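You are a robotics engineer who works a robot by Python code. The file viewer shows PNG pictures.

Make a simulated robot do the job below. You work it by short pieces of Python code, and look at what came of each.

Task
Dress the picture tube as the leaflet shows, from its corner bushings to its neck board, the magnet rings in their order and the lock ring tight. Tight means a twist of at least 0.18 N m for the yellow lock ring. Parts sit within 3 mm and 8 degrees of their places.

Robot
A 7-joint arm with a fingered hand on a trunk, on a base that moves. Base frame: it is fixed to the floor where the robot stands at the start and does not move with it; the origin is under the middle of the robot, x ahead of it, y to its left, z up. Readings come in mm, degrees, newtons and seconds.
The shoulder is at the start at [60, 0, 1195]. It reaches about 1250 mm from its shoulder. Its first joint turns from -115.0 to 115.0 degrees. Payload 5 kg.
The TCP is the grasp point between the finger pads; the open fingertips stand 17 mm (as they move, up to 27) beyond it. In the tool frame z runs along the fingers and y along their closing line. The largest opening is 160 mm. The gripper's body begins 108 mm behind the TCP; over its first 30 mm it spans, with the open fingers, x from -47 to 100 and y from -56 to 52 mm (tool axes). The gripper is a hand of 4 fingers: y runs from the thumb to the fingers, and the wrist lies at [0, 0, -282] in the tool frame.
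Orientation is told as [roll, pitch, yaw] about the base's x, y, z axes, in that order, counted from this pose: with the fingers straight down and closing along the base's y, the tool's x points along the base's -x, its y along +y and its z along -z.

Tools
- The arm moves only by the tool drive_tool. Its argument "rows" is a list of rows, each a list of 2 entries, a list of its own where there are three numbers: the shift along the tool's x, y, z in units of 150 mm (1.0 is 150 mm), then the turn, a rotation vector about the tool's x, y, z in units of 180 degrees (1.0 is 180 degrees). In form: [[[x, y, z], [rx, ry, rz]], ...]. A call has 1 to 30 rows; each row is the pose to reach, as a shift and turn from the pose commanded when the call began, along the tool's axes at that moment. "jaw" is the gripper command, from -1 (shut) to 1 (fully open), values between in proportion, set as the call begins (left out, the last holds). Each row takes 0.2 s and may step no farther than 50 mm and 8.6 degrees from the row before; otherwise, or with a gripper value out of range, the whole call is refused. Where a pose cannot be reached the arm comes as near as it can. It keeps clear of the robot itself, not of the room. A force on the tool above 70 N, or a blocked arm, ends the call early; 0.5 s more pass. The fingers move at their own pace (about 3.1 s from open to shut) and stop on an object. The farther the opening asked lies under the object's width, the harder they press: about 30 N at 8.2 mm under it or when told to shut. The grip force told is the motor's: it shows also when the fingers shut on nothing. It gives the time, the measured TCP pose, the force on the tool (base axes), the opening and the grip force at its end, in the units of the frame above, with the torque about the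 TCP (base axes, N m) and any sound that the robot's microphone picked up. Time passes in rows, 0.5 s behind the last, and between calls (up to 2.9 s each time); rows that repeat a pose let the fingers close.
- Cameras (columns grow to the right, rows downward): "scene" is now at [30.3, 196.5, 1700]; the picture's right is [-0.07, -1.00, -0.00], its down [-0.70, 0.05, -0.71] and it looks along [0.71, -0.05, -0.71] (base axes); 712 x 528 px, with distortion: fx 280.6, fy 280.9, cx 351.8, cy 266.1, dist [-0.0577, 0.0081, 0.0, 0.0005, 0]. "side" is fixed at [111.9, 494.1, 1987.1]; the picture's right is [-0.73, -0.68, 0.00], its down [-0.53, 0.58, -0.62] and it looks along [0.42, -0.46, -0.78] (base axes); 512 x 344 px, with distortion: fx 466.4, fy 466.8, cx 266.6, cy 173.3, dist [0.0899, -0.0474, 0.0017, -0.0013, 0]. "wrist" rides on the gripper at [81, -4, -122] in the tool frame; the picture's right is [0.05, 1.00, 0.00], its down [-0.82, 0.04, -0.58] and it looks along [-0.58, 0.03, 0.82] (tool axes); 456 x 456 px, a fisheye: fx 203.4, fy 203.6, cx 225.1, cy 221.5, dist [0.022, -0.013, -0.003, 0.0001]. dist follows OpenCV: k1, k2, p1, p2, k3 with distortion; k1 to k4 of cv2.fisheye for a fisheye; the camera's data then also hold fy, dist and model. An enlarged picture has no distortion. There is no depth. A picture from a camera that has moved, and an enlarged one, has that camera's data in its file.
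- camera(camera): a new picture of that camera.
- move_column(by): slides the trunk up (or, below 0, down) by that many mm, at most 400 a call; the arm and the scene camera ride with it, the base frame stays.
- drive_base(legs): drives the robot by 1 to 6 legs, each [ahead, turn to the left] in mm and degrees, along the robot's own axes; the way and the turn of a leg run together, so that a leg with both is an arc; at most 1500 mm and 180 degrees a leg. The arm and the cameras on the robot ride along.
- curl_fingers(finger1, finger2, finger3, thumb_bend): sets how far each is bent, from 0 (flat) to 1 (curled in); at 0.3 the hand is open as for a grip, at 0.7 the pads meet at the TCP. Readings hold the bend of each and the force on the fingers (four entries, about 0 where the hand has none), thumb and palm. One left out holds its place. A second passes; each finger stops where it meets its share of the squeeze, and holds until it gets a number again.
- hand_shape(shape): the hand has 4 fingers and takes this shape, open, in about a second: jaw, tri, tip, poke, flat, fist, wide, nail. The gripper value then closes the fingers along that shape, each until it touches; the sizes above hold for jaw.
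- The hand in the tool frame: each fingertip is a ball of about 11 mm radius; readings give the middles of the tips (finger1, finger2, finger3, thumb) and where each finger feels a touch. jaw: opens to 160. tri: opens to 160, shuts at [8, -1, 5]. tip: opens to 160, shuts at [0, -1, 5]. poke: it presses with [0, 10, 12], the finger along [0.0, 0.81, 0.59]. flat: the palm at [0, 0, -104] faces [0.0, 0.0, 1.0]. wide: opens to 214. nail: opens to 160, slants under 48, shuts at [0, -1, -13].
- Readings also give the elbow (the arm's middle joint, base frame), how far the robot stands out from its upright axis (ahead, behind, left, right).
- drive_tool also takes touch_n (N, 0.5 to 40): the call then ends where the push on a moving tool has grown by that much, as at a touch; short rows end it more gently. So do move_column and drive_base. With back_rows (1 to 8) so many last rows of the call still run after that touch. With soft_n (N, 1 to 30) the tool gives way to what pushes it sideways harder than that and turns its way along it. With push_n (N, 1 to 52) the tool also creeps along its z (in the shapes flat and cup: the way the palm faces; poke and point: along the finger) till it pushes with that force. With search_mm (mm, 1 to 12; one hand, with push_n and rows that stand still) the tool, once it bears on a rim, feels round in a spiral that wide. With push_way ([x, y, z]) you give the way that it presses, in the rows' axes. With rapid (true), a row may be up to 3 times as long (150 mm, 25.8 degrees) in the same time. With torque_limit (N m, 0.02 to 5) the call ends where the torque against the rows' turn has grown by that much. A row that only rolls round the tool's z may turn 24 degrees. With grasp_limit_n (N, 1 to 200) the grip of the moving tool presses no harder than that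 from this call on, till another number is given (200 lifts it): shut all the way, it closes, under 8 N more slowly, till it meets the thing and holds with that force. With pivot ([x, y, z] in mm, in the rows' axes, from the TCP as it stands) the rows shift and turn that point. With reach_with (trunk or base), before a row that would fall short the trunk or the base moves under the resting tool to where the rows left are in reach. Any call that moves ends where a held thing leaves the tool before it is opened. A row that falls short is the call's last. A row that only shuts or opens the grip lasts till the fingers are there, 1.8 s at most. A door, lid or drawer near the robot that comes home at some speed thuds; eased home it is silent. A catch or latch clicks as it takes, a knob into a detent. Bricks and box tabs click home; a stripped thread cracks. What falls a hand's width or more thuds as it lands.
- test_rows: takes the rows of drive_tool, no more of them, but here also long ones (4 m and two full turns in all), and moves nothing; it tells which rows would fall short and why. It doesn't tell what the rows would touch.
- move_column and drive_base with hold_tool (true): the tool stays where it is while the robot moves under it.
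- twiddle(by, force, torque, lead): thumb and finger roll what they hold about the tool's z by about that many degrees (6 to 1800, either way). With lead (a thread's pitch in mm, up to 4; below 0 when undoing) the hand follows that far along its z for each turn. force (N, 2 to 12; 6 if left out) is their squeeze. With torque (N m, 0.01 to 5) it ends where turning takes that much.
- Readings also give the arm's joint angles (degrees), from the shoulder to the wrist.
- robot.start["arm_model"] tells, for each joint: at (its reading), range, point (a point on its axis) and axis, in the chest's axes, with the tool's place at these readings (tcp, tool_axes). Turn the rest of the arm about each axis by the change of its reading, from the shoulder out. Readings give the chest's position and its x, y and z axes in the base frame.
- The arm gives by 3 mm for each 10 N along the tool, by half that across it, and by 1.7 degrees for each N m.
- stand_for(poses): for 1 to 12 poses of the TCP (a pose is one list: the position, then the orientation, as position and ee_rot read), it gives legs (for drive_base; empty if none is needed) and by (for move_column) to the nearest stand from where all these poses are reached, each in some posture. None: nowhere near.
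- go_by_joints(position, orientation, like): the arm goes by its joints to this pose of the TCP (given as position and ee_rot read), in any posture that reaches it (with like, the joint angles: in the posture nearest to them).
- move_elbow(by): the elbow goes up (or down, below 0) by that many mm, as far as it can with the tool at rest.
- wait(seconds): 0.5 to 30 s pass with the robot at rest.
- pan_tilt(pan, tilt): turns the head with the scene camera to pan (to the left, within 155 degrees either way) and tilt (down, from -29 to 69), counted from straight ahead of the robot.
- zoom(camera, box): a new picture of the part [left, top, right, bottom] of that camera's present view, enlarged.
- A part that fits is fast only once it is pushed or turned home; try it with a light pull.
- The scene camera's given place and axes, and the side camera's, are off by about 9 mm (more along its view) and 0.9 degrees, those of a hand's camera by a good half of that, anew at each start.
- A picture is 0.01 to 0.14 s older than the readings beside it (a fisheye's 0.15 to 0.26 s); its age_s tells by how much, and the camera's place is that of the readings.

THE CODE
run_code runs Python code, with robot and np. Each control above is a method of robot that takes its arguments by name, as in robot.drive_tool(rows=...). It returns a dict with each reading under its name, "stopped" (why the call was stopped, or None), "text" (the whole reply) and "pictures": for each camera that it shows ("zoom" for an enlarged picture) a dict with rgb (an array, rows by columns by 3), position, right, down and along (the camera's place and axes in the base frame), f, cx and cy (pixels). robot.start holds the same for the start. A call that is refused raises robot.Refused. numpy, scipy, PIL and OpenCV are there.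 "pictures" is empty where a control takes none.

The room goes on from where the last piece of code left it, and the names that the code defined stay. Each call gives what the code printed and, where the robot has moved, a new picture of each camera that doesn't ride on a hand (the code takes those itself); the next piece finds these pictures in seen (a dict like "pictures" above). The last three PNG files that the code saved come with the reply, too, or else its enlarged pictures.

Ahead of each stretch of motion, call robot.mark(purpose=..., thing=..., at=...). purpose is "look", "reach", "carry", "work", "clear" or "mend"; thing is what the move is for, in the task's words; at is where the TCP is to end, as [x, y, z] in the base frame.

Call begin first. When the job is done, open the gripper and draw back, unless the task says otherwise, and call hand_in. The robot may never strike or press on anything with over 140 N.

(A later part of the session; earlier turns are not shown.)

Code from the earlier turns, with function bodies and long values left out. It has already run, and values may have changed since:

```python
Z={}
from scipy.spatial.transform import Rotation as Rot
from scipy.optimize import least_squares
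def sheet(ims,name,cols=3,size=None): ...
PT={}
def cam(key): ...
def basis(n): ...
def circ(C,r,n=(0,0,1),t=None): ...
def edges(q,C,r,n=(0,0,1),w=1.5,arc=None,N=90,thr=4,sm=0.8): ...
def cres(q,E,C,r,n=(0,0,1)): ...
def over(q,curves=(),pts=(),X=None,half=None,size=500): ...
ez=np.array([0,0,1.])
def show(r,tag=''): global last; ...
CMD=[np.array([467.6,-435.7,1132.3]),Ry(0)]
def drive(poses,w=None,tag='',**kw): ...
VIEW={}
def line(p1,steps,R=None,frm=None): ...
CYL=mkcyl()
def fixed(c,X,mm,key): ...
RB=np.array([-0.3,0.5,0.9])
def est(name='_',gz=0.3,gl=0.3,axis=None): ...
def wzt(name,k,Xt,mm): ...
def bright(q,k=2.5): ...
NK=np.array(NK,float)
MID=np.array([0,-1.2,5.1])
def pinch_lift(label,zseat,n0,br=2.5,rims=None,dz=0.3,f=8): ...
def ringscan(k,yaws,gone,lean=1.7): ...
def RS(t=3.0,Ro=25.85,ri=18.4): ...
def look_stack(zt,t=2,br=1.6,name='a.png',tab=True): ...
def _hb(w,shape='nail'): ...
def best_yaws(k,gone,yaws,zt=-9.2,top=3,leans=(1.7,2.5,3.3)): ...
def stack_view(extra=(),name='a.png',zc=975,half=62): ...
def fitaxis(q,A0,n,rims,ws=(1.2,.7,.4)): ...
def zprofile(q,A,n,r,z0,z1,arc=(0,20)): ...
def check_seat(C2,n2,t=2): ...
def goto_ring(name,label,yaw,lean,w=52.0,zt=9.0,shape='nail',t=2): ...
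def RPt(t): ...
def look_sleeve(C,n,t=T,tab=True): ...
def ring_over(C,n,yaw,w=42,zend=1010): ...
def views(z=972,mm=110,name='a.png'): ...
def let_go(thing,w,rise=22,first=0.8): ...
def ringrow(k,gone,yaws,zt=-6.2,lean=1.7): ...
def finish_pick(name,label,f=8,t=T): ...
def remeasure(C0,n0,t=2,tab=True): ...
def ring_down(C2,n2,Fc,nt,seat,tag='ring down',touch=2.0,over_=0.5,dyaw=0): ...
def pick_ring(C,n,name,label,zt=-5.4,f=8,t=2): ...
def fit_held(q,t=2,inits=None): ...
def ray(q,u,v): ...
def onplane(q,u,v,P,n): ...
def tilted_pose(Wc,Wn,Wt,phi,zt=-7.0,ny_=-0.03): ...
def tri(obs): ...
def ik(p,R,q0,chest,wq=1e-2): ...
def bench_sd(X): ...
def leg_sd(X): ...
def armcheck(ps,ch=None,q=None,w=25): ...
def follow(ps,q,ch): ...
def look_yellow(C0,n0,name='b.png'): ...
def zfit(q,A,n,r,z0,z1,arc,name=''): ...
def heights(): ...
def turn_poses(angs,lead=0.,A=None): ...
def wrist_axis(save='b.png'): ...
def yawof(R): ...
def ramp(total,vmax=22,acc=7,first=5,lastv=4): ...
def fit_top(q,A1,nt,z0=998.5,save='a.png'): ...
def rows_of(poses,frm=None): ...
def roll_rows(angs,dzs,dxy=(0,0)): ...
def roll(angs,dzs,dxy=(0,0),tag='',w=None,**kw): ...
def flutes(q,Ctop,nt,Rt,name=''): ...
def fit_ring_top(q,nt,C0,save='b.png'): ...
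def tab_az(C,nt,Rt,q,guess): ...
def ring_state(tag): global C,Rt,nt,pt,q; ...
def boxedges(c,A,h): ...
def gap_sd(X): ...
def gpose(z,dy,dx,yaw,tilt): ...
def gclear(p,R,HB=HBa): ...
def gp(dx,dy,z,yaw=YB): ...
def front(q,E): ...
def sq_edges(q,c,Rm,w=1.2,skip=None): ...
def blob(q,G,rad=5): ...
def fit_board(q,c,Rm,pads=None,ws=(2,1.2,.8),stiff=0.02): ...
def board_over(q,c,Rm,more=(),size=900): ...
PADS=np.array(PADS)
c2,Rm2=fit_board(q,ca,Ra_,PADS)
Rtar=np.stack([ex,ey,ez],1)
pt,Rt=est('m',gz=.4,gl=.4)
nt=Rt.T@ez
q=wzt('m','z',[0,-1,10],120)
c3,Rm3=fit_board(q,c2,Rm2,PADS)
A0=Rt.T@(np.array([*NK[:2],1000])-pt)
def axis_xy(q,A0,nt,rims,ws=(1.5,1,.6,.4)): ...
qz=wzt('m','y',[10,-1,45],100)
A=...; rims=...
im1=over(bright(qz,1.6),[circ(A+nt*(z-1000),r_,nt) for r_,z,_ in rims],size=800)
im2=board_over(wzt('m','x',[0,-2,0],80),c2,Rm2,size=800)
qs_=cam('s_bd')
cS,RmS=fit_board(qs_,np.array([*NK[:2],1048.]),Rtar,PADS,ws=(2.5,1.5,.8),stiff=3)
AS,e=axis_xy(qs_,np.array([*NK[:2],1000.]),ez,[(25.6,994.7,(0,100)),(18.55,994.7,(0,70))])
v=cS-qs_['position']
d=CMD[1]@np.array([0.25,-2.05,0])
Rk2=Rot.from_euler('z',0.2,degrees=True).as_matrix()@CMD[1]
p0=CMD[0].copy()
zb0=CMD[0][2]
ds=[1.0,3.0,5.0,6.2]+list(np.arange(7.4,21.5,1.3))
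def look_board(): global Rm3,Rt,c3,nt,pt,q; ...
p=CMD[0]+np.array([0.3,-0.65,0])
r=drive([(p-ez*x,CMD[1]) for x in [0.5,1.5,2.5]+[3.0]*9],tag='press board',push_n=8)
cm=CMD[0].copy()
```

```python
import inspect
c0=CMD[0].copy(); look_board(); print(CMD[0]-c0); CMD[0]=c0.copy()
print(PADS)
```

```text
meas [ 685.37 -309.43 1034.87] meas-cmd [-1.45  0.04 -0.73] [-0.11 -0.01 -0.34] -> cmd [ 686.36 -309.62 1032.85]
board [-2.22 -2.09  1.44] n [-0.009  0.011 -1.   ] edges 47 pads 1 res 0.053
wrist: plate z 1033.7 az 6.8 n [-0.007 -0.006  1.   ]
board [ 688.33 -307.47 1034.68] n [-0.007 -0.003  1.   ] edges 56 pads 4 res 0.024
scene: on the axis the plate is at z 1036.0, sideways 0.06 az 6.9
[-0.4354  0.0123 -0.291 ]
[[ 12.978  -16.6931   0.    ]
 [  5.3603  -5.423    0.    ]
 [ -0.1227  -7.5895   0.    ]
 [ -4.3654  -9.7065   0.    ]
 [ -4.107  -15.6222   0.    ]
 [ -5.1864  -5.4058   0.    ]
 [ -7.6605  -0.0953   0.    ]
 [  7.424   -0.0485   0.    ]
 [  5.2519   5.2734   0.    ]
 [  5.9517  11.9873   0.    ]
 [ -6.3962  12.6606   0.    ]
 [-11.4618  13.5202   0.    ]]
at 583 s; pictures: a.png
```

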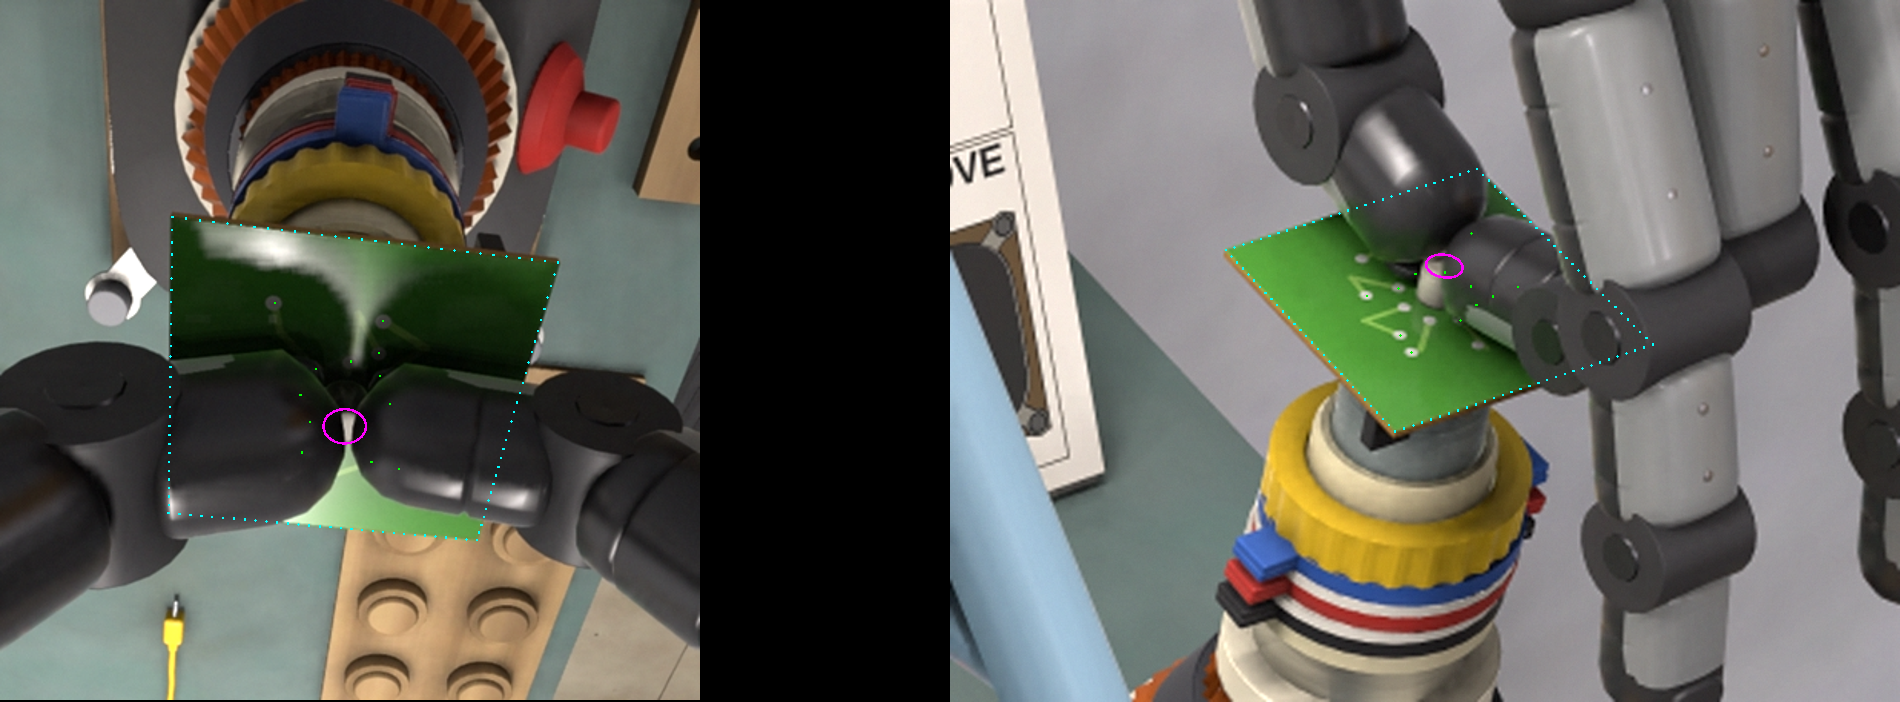

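```python
from PIL import Image
p=robot.camera(camera='scene')['pictures']['scene']; Image.fromarray(p['rgb']).resize((1424,1056),Image.LANCZOS).save('a.png')
p=robot.camera(camera='side')['pictures']['side']; Image.fromarray(p['rgb']).resize((1024,688),Image.LANCZOS).save('b.png')
import glob,os
print(sorted(glob.glob('*.png'),key=os.path.getmtime)[:40]); print(list(VIEW.keys()))
```

```text
['c.png', 'a.png', 'b.png']
['1', '0', '_', '2', '3', '4', '5', '6', '7', '8', 'g', 'e', 'c', 'a', 'r', 'y', 's', 'm', 'f']
at 583 s; pictures: a.png, b.png
```

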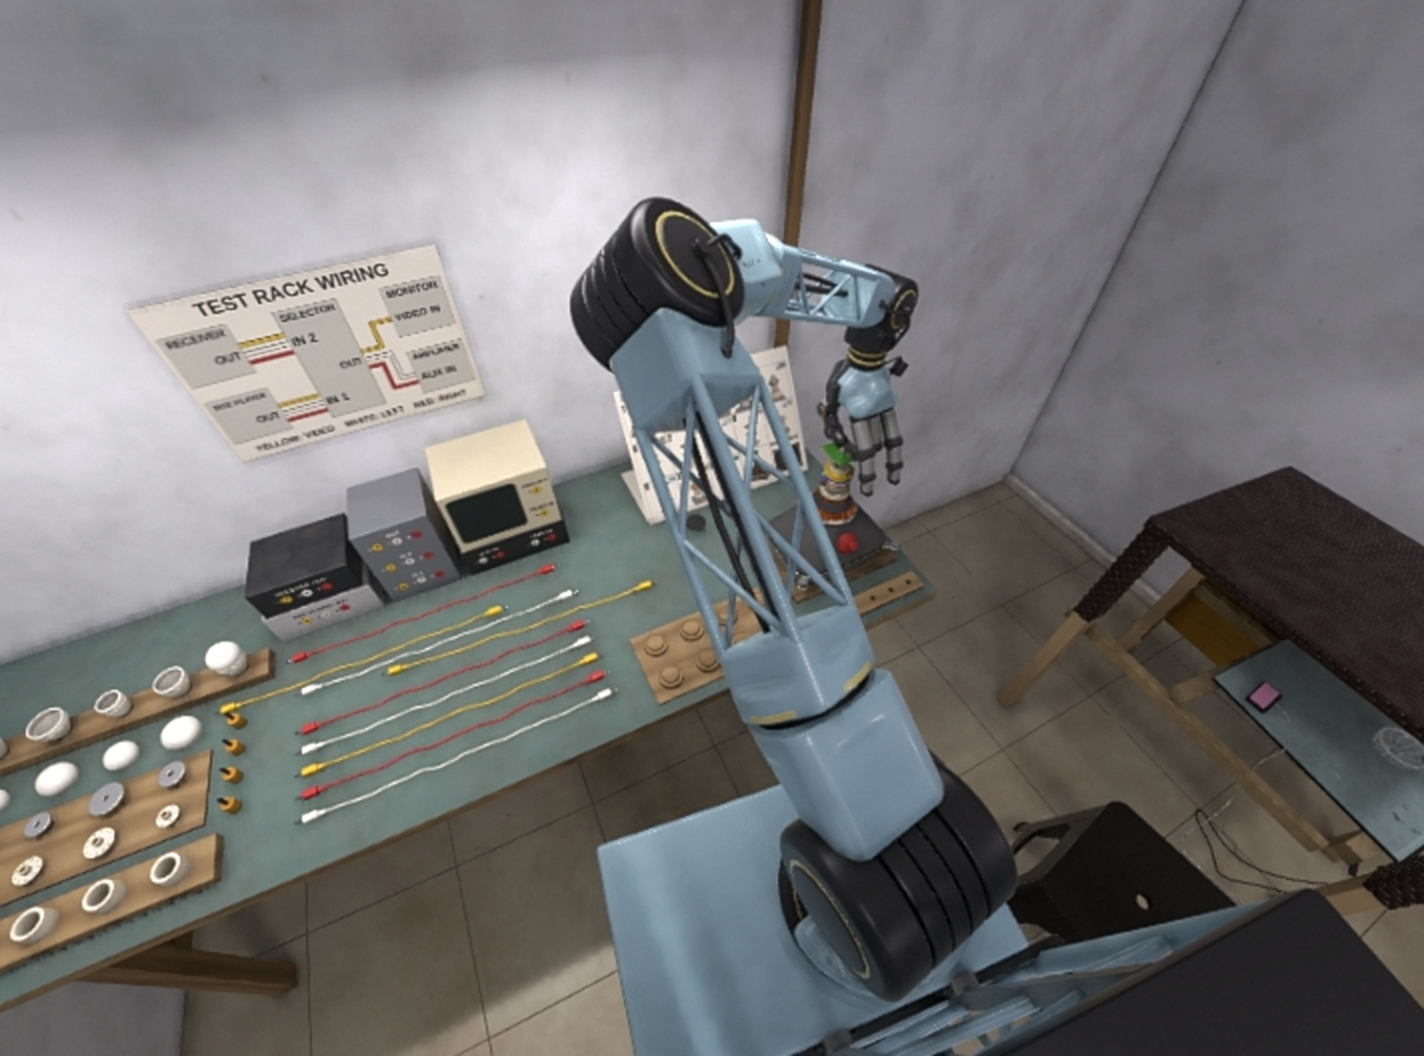

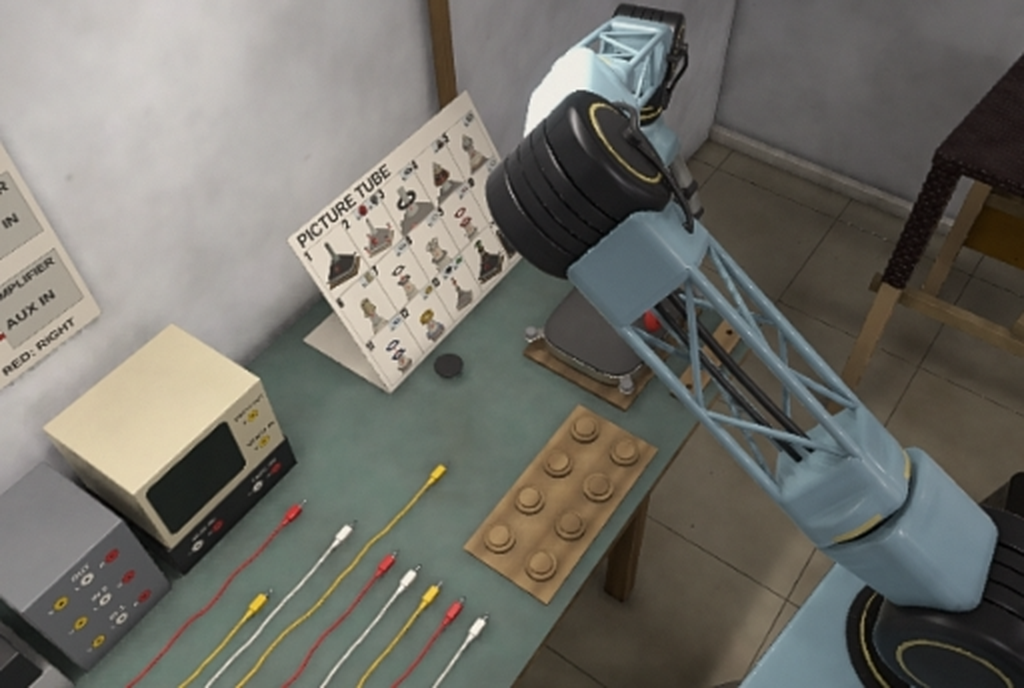

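```python
z=robot.zoom(camera='side',box=[190,108,270,188])['pictures']['zoom']; Image.fromarray(z['rgb']).resize((1000,1000),Image.LANCZOS).save('a.png')
z=robot.zoom(camera='side',box=[210,168,240,198])['pictures']['zoom']; Image.fromarray(z['rgb']).resize((600,600),Image.LANCZOS).save('b.png')
```

```text
at 583 s; pictures: a.png, b.png
```

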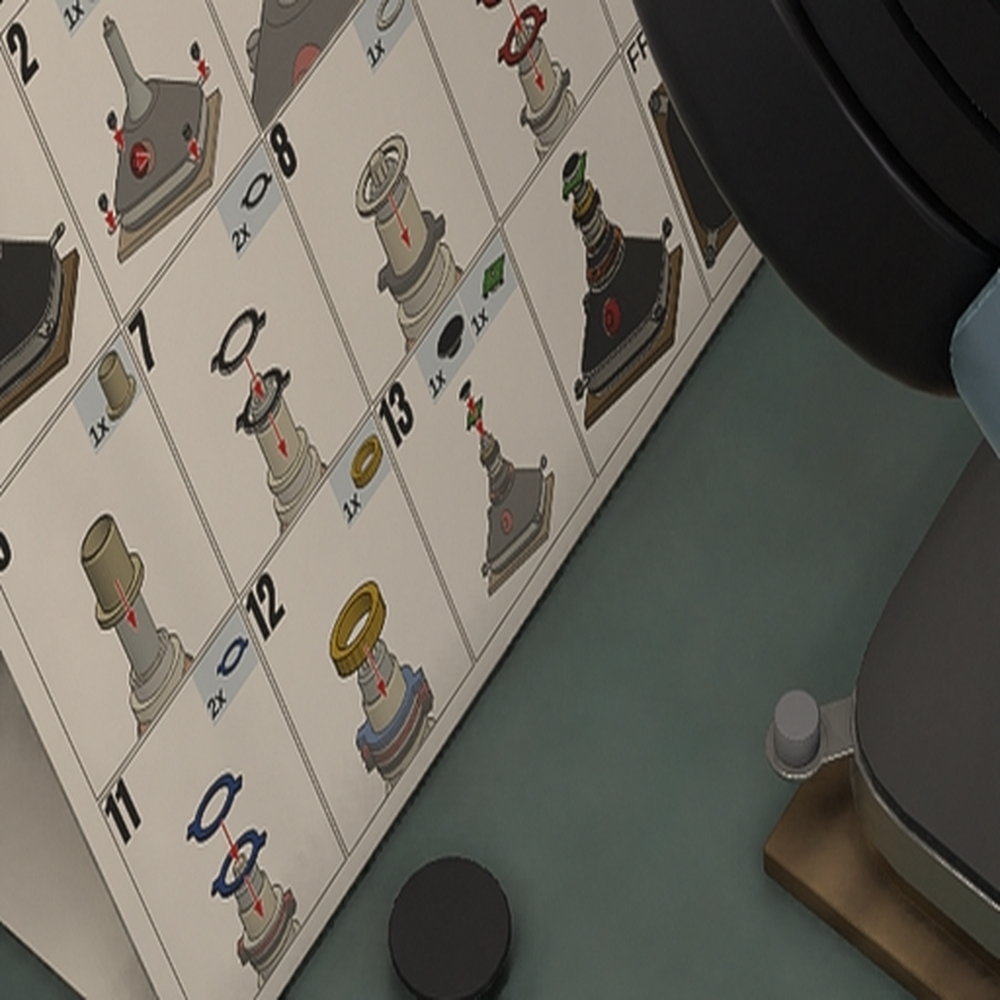

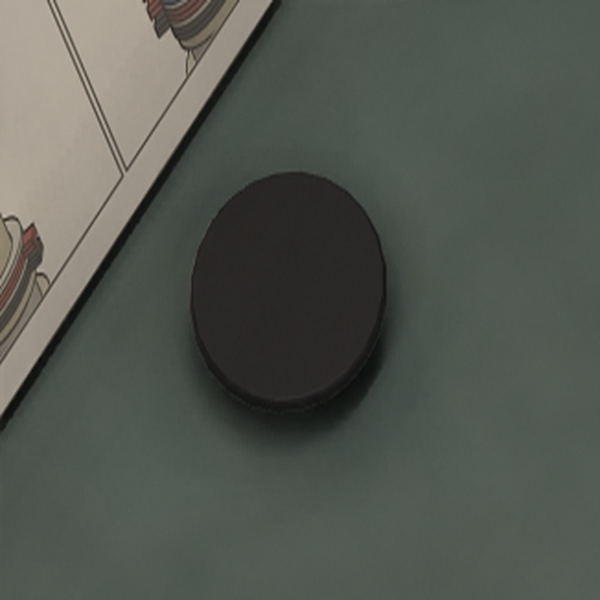

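```python
robot.mark(purpose='work',thing='neck board',at=[686,-309,1028])
r=drive([(CMD[0].copy(),CMD[1].copy())]*10,tag='press board',push_n=13)
print(r['text'])
look_board()
```

```text
press board t 585.6 pos [686.1, -309.1, 1034.6] rot [-0.1, -0.8, 102.4] F [0.2, 0.5, 11.5] T [0.0, -0.03, -0.02] w 2.2 gf 6.3 ff [0.0, 10.9, 0.1, 0.1, 11.2, 0.0] stop None
    mean force: [0.11, 0.2, 10.77]
    touch: [-, [-1.9, 1.6, -5.4], -, [-2.2, -5.8, -4.1]]
    joints allow a turn about the tool's z of: [80.0, -360.0]
   read-cmd [-0.7  0.5  1.5] [-0.1  -0.24  0.02] tips [0.1, 9.5, -12.8] [0.2, -14.7, -15.4] q [-14.1, 53.7, -64.5, 95.3, 52.9, 67.2, 102.8] chest [0.1, 1.0, 1195.4]
time_s: 585.6
position: [686.1, -309.1, 1034.6]
ee_rot: [-0.1, -0.8, 102.4]
ft_force: [0.2, 0.5, 11.5]
mean force: [0.11, 0.2, 10.77]
torque: [0.0, -0.03, -0.02]
grip_width: 2.2
grip_force: 6.3
shape: nail
bend: [0.26, 0.75, 0.27, 0.86]
finger forces: [0.0, 10.9, 0.1, 0.1, 11.2, 0.0]
fingertips: [[30.6, 95.1, 3.9], [0.1, 9.5, -12.8], [-30.1, 95.5, 3.9], [0.2, -14.7, -15.4]]
touch: [-, [-1.9, 1.6, -5.4], -, [-2.2, -5.8, -4.1]]
joint angles: [-14.1, 53.7, -64.5, 95.3, 52.9, 67.2, 102.8]
elbow: [471.2, 64.1, 1477.3]
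joints allow a turn about the tool's z of: [80.0, -360.0]
trunk travel left (down, up): [-550.0, 440.0]
robot x, y, heading: [-1.8, 1.1, -0.2]
stands out: [771.0, 310.0, 350.0, 417.0]
chest position: [0.1, 1.0, 1195.4]
chest axes: [[1.0, 0.0002, 0.0004], [-0.0002, 1.0, -0.0003], [-0.0004, 0.0003, 1.0]]
head pan, tilt: [-18.0, 48.0]
   meas [ 686.39 -309.39 1033.42] meas-cmd [-0.44  0.19 -3.17] [-0.14 -0.24  0.09] -> cmd [ 686.67 -309.58 1031.87]
board [-2.48 -2.16  0.49] n [ 0.017  0.01  -1.   ] edges 52 pads 1 res 0.052
wrist: plate z 1033.9 az 7.0 n [-0.005 -0.032  0.999]
board [ 688.58 -308.08 1033.02] n [-0.009 -0.027  1.   ] edges 55 pads 4 res 0.019
scene: on the axis the plate is at z 1034.8, sideways 0.41 az 6.9
at 586 s; pictures: scene, side, a.png
```

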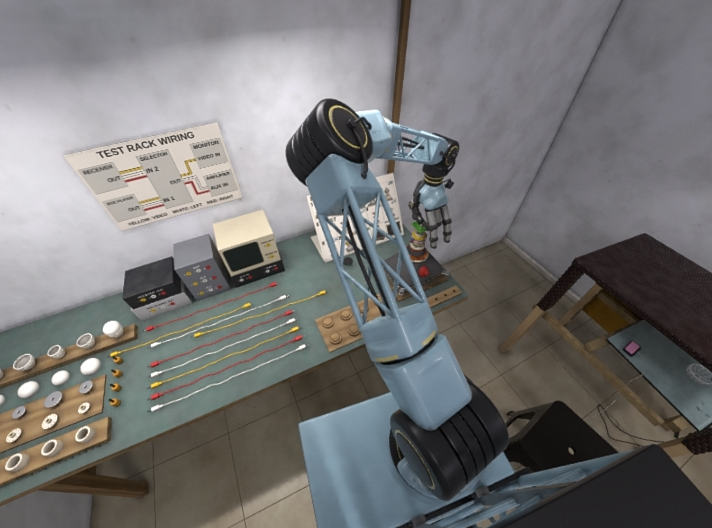

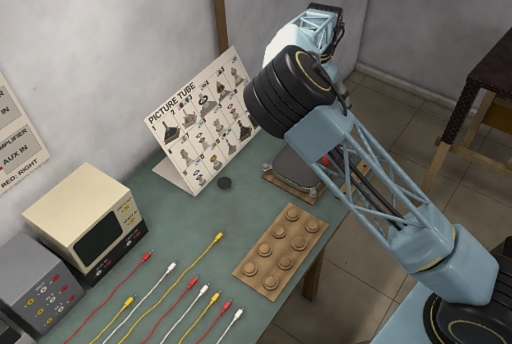

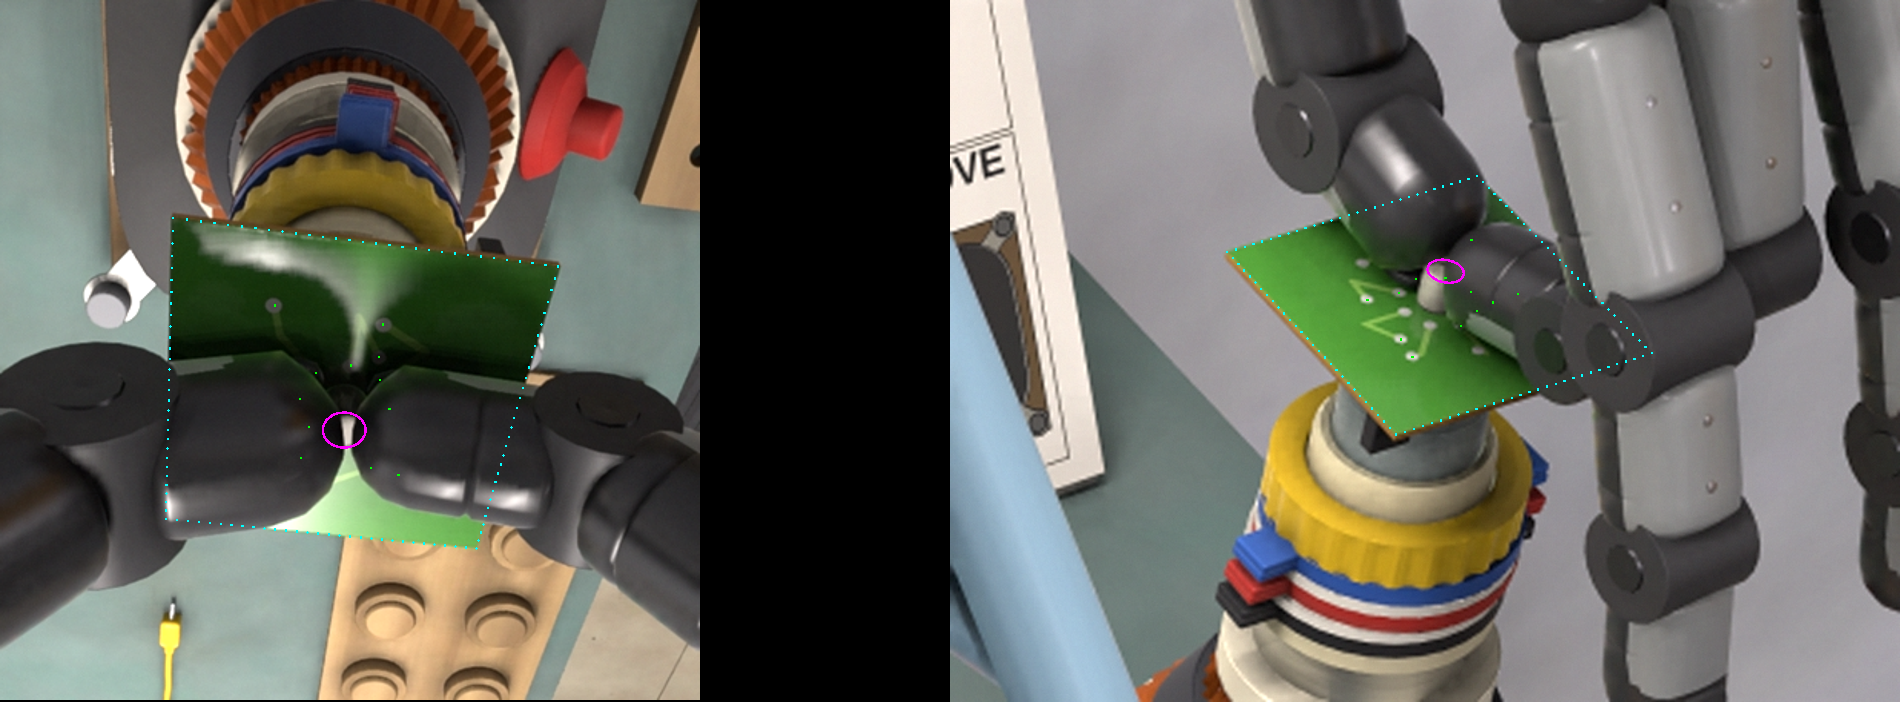

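```python
def im(k,s=620):
    a=Image.fromarray(Z[k]['rgb']); return a.resize((int(s*a.width/a.height),s),Image.LANCZOS)
def row(ks,f,s=620):
    ims=[im(k,s) for k in ks]; W=sum(i.width for i in ims); o=Image.new('RGB',(W,s)); x=0
    for i in ims: o.paste(i,(x,0)); x+=i.width
    o.save(f)
row(['w0_neck top','s0_neck top','d0_neck top'],'a.png',520)
row(['s0_board','d0_board'],'b.png',620)
row(['s_p13','s_p14'],'c.png',720)
```

```text
at 586 s; pictures: a.png, b.png, c.png
```

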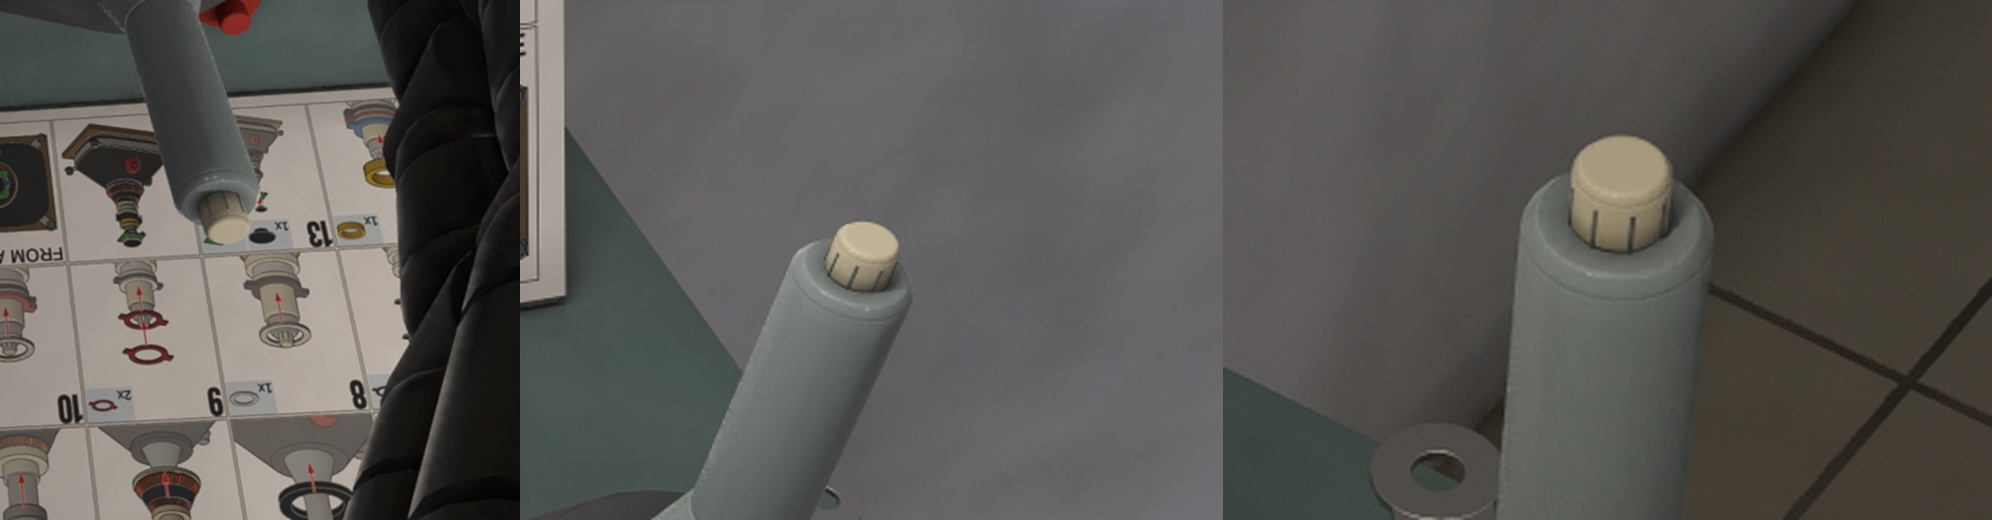

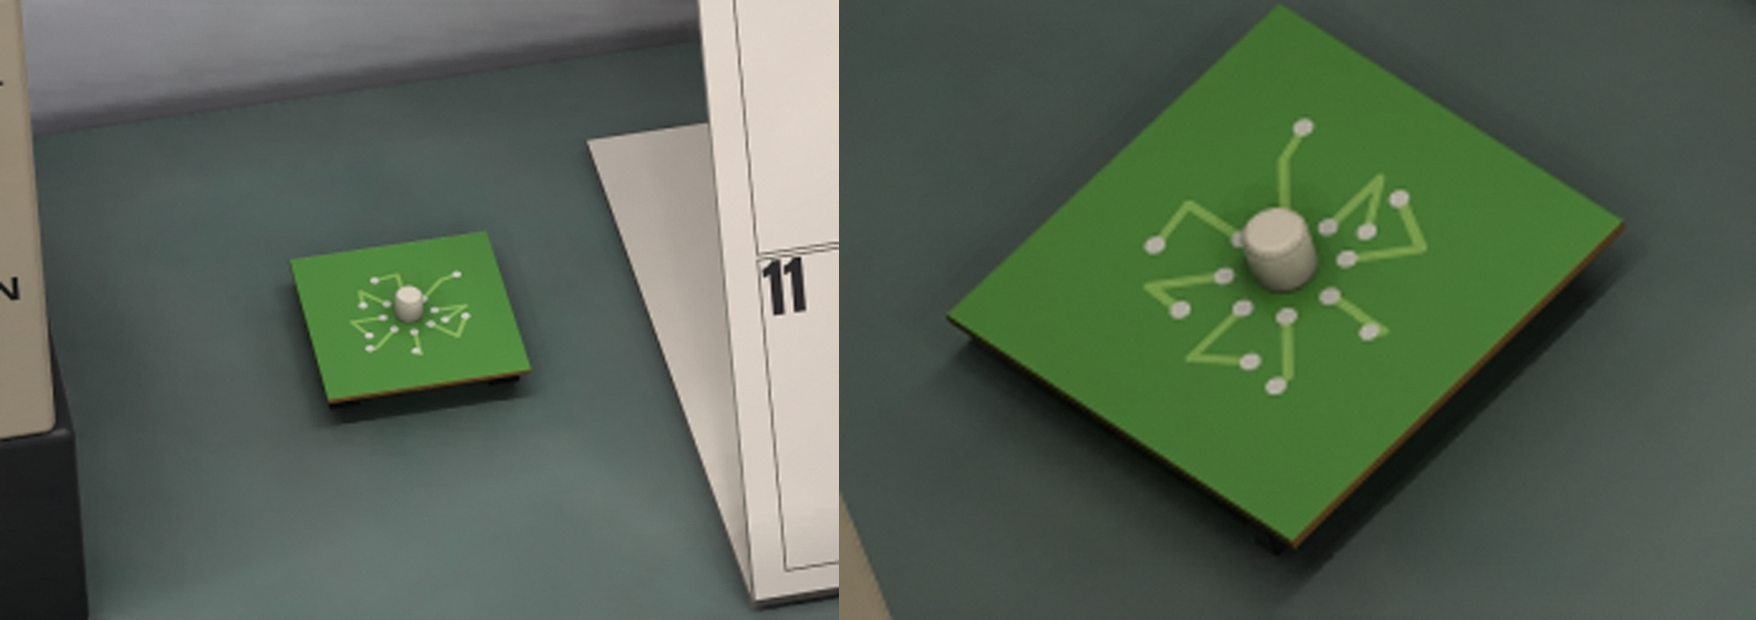

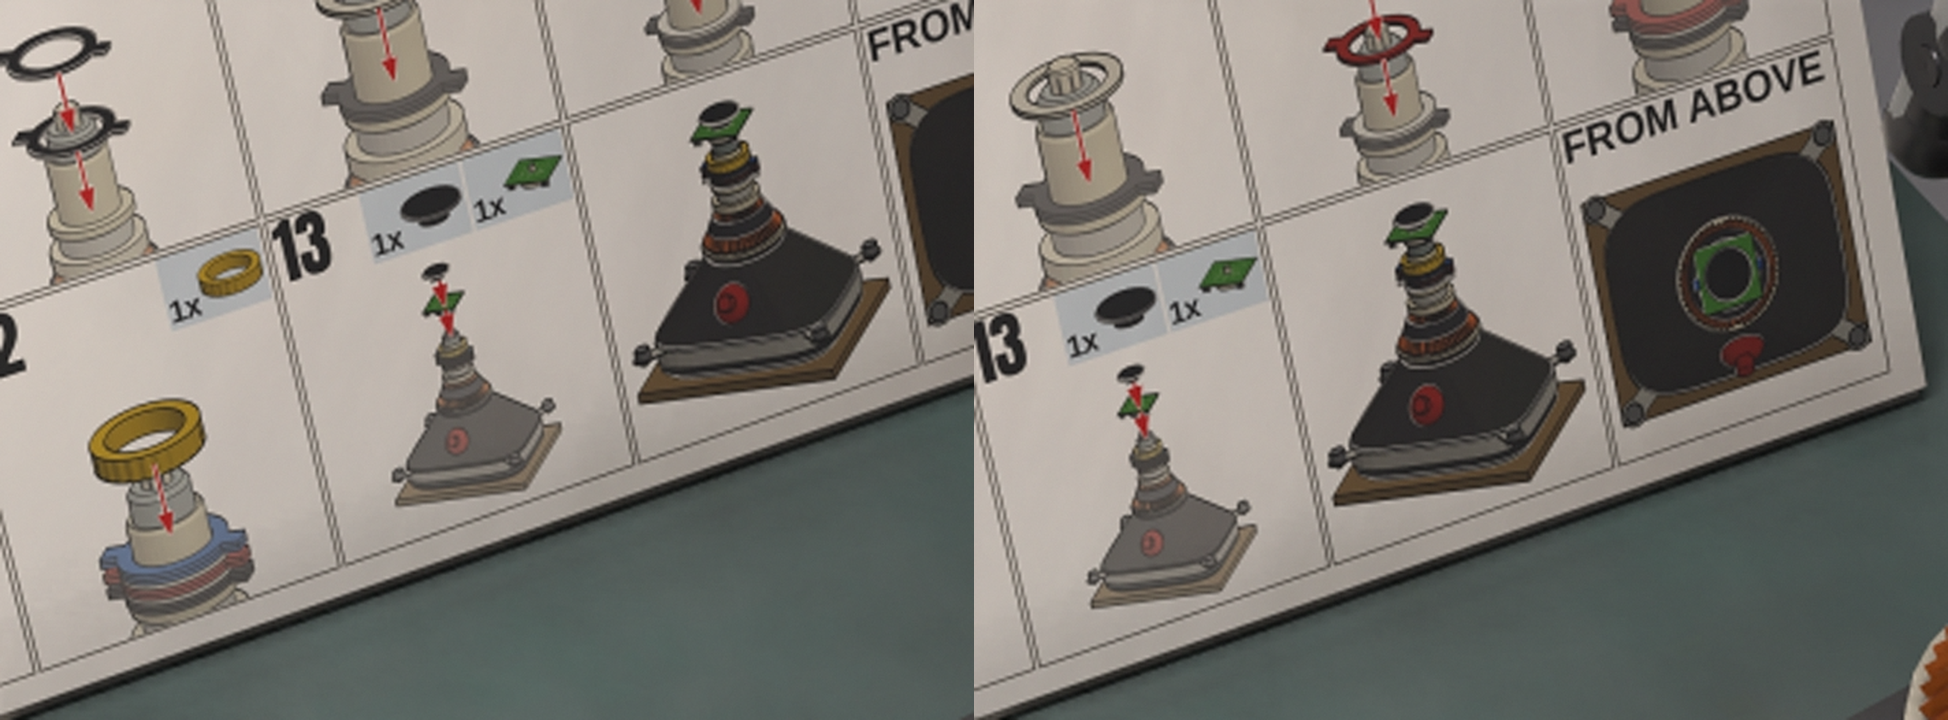

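```python
tgt=CMD[0]+[-0.2,0.6,0]
ps=line(tgt,[1,1,1])+[(tgt.copy(),CMD[1].copy())]*8
r=drive(ps,tag='press board',push_n=18)
look_board()
```

```text
press board t 588.0 pos [686.7, -309.0, 1029.4] rot [-0.2, -0.7, 102.3] F [1.4, -1.2, 17.5] T [0.03, -0.05, 0.0] w 3.5 gf 6.1 ff [0.1, 12.7, 0.1, 0.0, 14.1, 0.0] stop None
    mean force: [1.26, -1.16, 16.72]
    touch: [-, [-2.5, 1.5, -4.2], -, [-1.3, -6.0, -5.2]]
    joints allow a turn about the tool's z of: [80.0, -360.0]
    heard: snap
   read-cmd [ 0.2 -0.  -2.5] [-0.18 -0.36 -0.08] tips [0.1, 9.5, -12.8] [0.2, -14.7, -15.4] q [-14.1, 53.9, -64.2, 95.6, 53.2, 66.7, 102.6] chest [-0.1, 1.0, 1195.4]
   meas [ 686.83 -309.97 1028.58] meas-cmd [ 0.16 -0.79 -8.54] [-0.21 -0.4   0.06] -> cmd [ 686.51 -309.21 1028.45]
board [-2.28 -2.2  -0.39] n [-0.006 -0.004 -1.   ] edges 44 pads 1 res 0.043
wrist: plate z 1031.6 az 7.1 n [ 0.    -0.005  1.   ]
board [ 688.06 -307.32 1029.97] n [-0.    -0.002  1.   ] edges 55 pads 4 res 0.019
scene: on the axis the plate is at z 1031.1, sideways 0.10 az 6.9
at 588 s; pictures: scene, side, a.png
```

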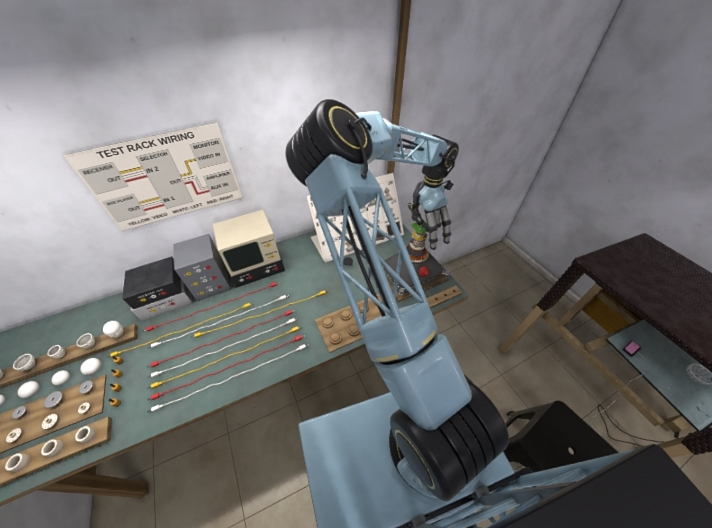

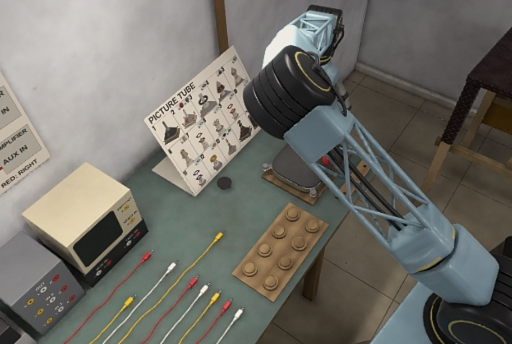

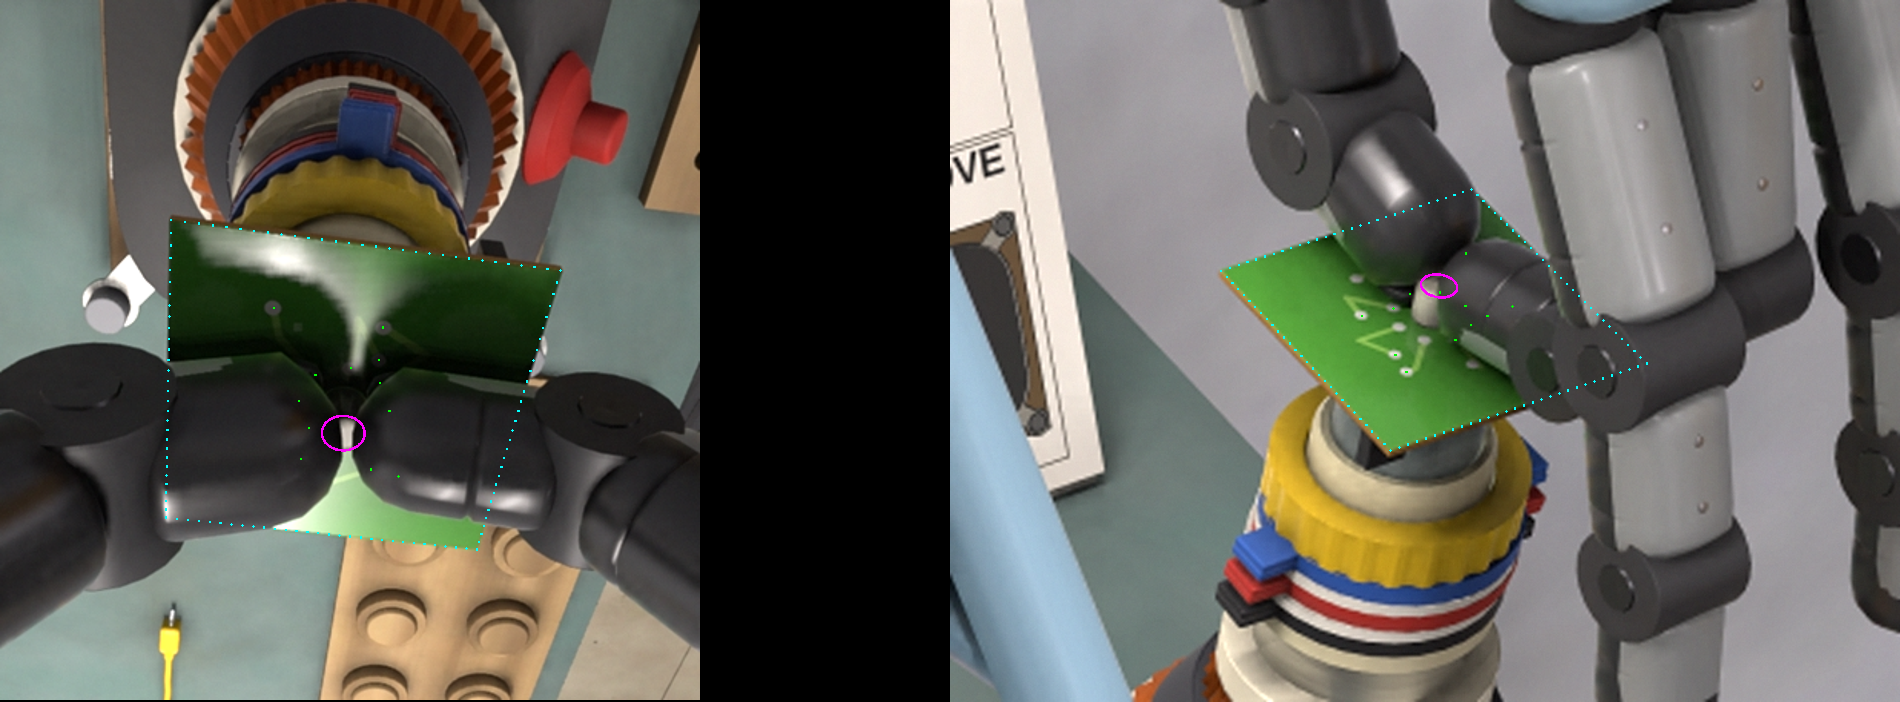

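```python
CMD[0][2]=1023.9
print({k:v for k,v in CYL.items()} if isinstance(CYL,dict) else CYL); print(PT['bcap'],MID)
fixed('side',[840,-68,770],70,'d_bc'); fixed('scene',[840,-68,770],70,'s_bc'); row(['d_bc','s_bc'],'a.png',620)
```

```text
{'neck': (array([ 687.3093, -306.7793, 1026.6636]), 14.5, 885, 1013), 'spigot': (array([ 687.3093, -306.7793, 1026.6636]), 7.4, 1013, 1027), 'cone': (array([ 687.3093, -306.7793, 1026.6636]), 30, 880, 891), 'cone2': (array([ 687.3093, -306.7793, 1026.6636]), 24, 880, 908), 'bcap': (array([839.7454, -68.1824, 772.7353]), 24, 758.7, 773), 'plug': ([707, 69], 16, 758.7, 769), 'plug2': ([704, 94], 14, 758.7, 769), 'earFL': (array([ 762.4953, -182.7172,  809.9573]), 12, 807, 810), 'earNL': (array([ 581.9361, -207.0567,  809.9211]), 12, 807, 810), 'earNR': (array([ 612.0858, -431.1223,  809.968 ]), 12, 807, 810), 'earFR': (array([ 792.6221, -406.8126,  809.9458]), 12, 807, 810), 'seat_earNR': (array([ 612.0858, -431.1223,  809.968 ]), 9, 810, 820), 'seat_earFR': (array([ 792.6221, -406.8126,  809.9458]), 9, 810, 821), 'seat_earNL': (array([ 581.9361, -207.0567,  809.9211]), 9, 810, 821), 'seat_earFL': (array([ 762.4953, -182.7172,  809.9573]), 9, 810, 821), 'cable0': (array([707.1329, 108.2473, 761.    ]), 14, 758.7, 764), 'cable1': (array([702.4383, 136.9026, 761.    ]), 14, 758.7, 764), 'cable2': (array([700.0176, 172.2253, 761.    ]), 14, 758.7, 764), 'cable3': (array([698.4578, 207.3283, 761.    ]), 14, 758.7, 764), 'cable4': (array([696.9049, 242.2776, 761.    ]), 14, 758.7, 764), 'seat_rubber': (array([ 687.3093, -306.7793, 1026.6636]), 46, 885, 893.3), 'seat_yoke0': (array([ 687.3093, -306.7793, 1026.6636]), 50, 893, 903), 'seat_yoke1': (array([ 687.3093, -306.7793, 1026.6636]), 43, 893, 915), 'seat_yoke2': (array([ 687.3093, -306.7793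, 1026.6636]), 35, 893, 927), 'seat_yoke3': (array([ 687.3093, -306.7793, 1026.6636]), 28.1, 893, 945), 'seat_yoke4': (array([ 687.3093, -306.7793, 1026.6636]), 18.1, 893, 958), 'seat_clamp': (array([ 687.3093, -306.7793, 1026.6636]), 21.5, 945, 957), 'seat_sleeve': (array([ 687.3093, -306.7793, 1026.6636]), 18.05, 958, 1001), 'seat_sleevef': (array([ 687.3093, -306.7793, 1026.6636]), 25.1, 958, 963), 'ped_black1': (array([573.4164,  22.0511, 778.2725]), 21.7, 758.7, 776), 'pedb_black1': (array([573.4164,  22.0511, 778.2725]), 16.3, 758.7, 781), 'ped_black2': (array([511.8818, -61.0769, 778.2608]), 21.7, 758.7, 776), 'pedb_black2': (array([511.8818, -61.0769, 778.2608]), 16.3, 758.7, 781), 'ped_white1': (array([ 593.2169, -124.8726,  778.2711]), 21.7, 758.7, 776), 'pedb_white1': (array([ 593.2169, -124.8726,  778.2711]), 16.3, 758.7, 781), 'ped_red1': (array([583.2586, -51.4329, 778.2867]), 21.7, 758.7, 776), 'pedb_red1': (array([583.2586, -51.4329, 778.2867]), 16.3, 758.7, 781), 'ped_red2': (array([492.1005,  85.7016, 778.2835]), 21.7, 758.7, 776), 'pedb_red2': (array([492.1005,  85.7016, 778.2835]), 16.3, 758.7, 781), 'ped_white2': (array([502.0056,  12.4265, 778.2608]), 21.7, 758.7, 776), 'pedb_white2': (array([502.0056,  12.4265, 778.2608]), 16.3, 758.7, 781), 'ped_blue1': (array([563.5639,  95.3836, 778.29  ]), 21.7, 758.7, 776), 'pedb_blue1': (array([563.5639,  95.3836, 778.29  ]), 16.3, 758.7, 781), 'ped_blue2': (array([ 521.7209, -134.4415,  778.2722]), 21.7, 758.7, 776), 'pedb_blue2': (array([ 521.7209, -134.4415,  778.2722]), 16.3, 758.7, 781), 'seat_rings': (array([ 687.3093, -306.7793, 1026.6636]), 26.2, 963, 984), 'seat_tab1': (array([ 683.2897, -277.0498, 1026.6636]), 6, 963, 984), 'seat_tab-1': (array([ 691.3289, -336.5088, 1026.6636]), 6, 963, 984), 'seat_yellow':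 (array([ 687.3093, -306.7793, 1026.6636]), 26.2, 983, 995)}
[839.7454 -68.1824 772.7353] [ 0.  -1.2  5.1]
at 588 s; pictures: a.png
```

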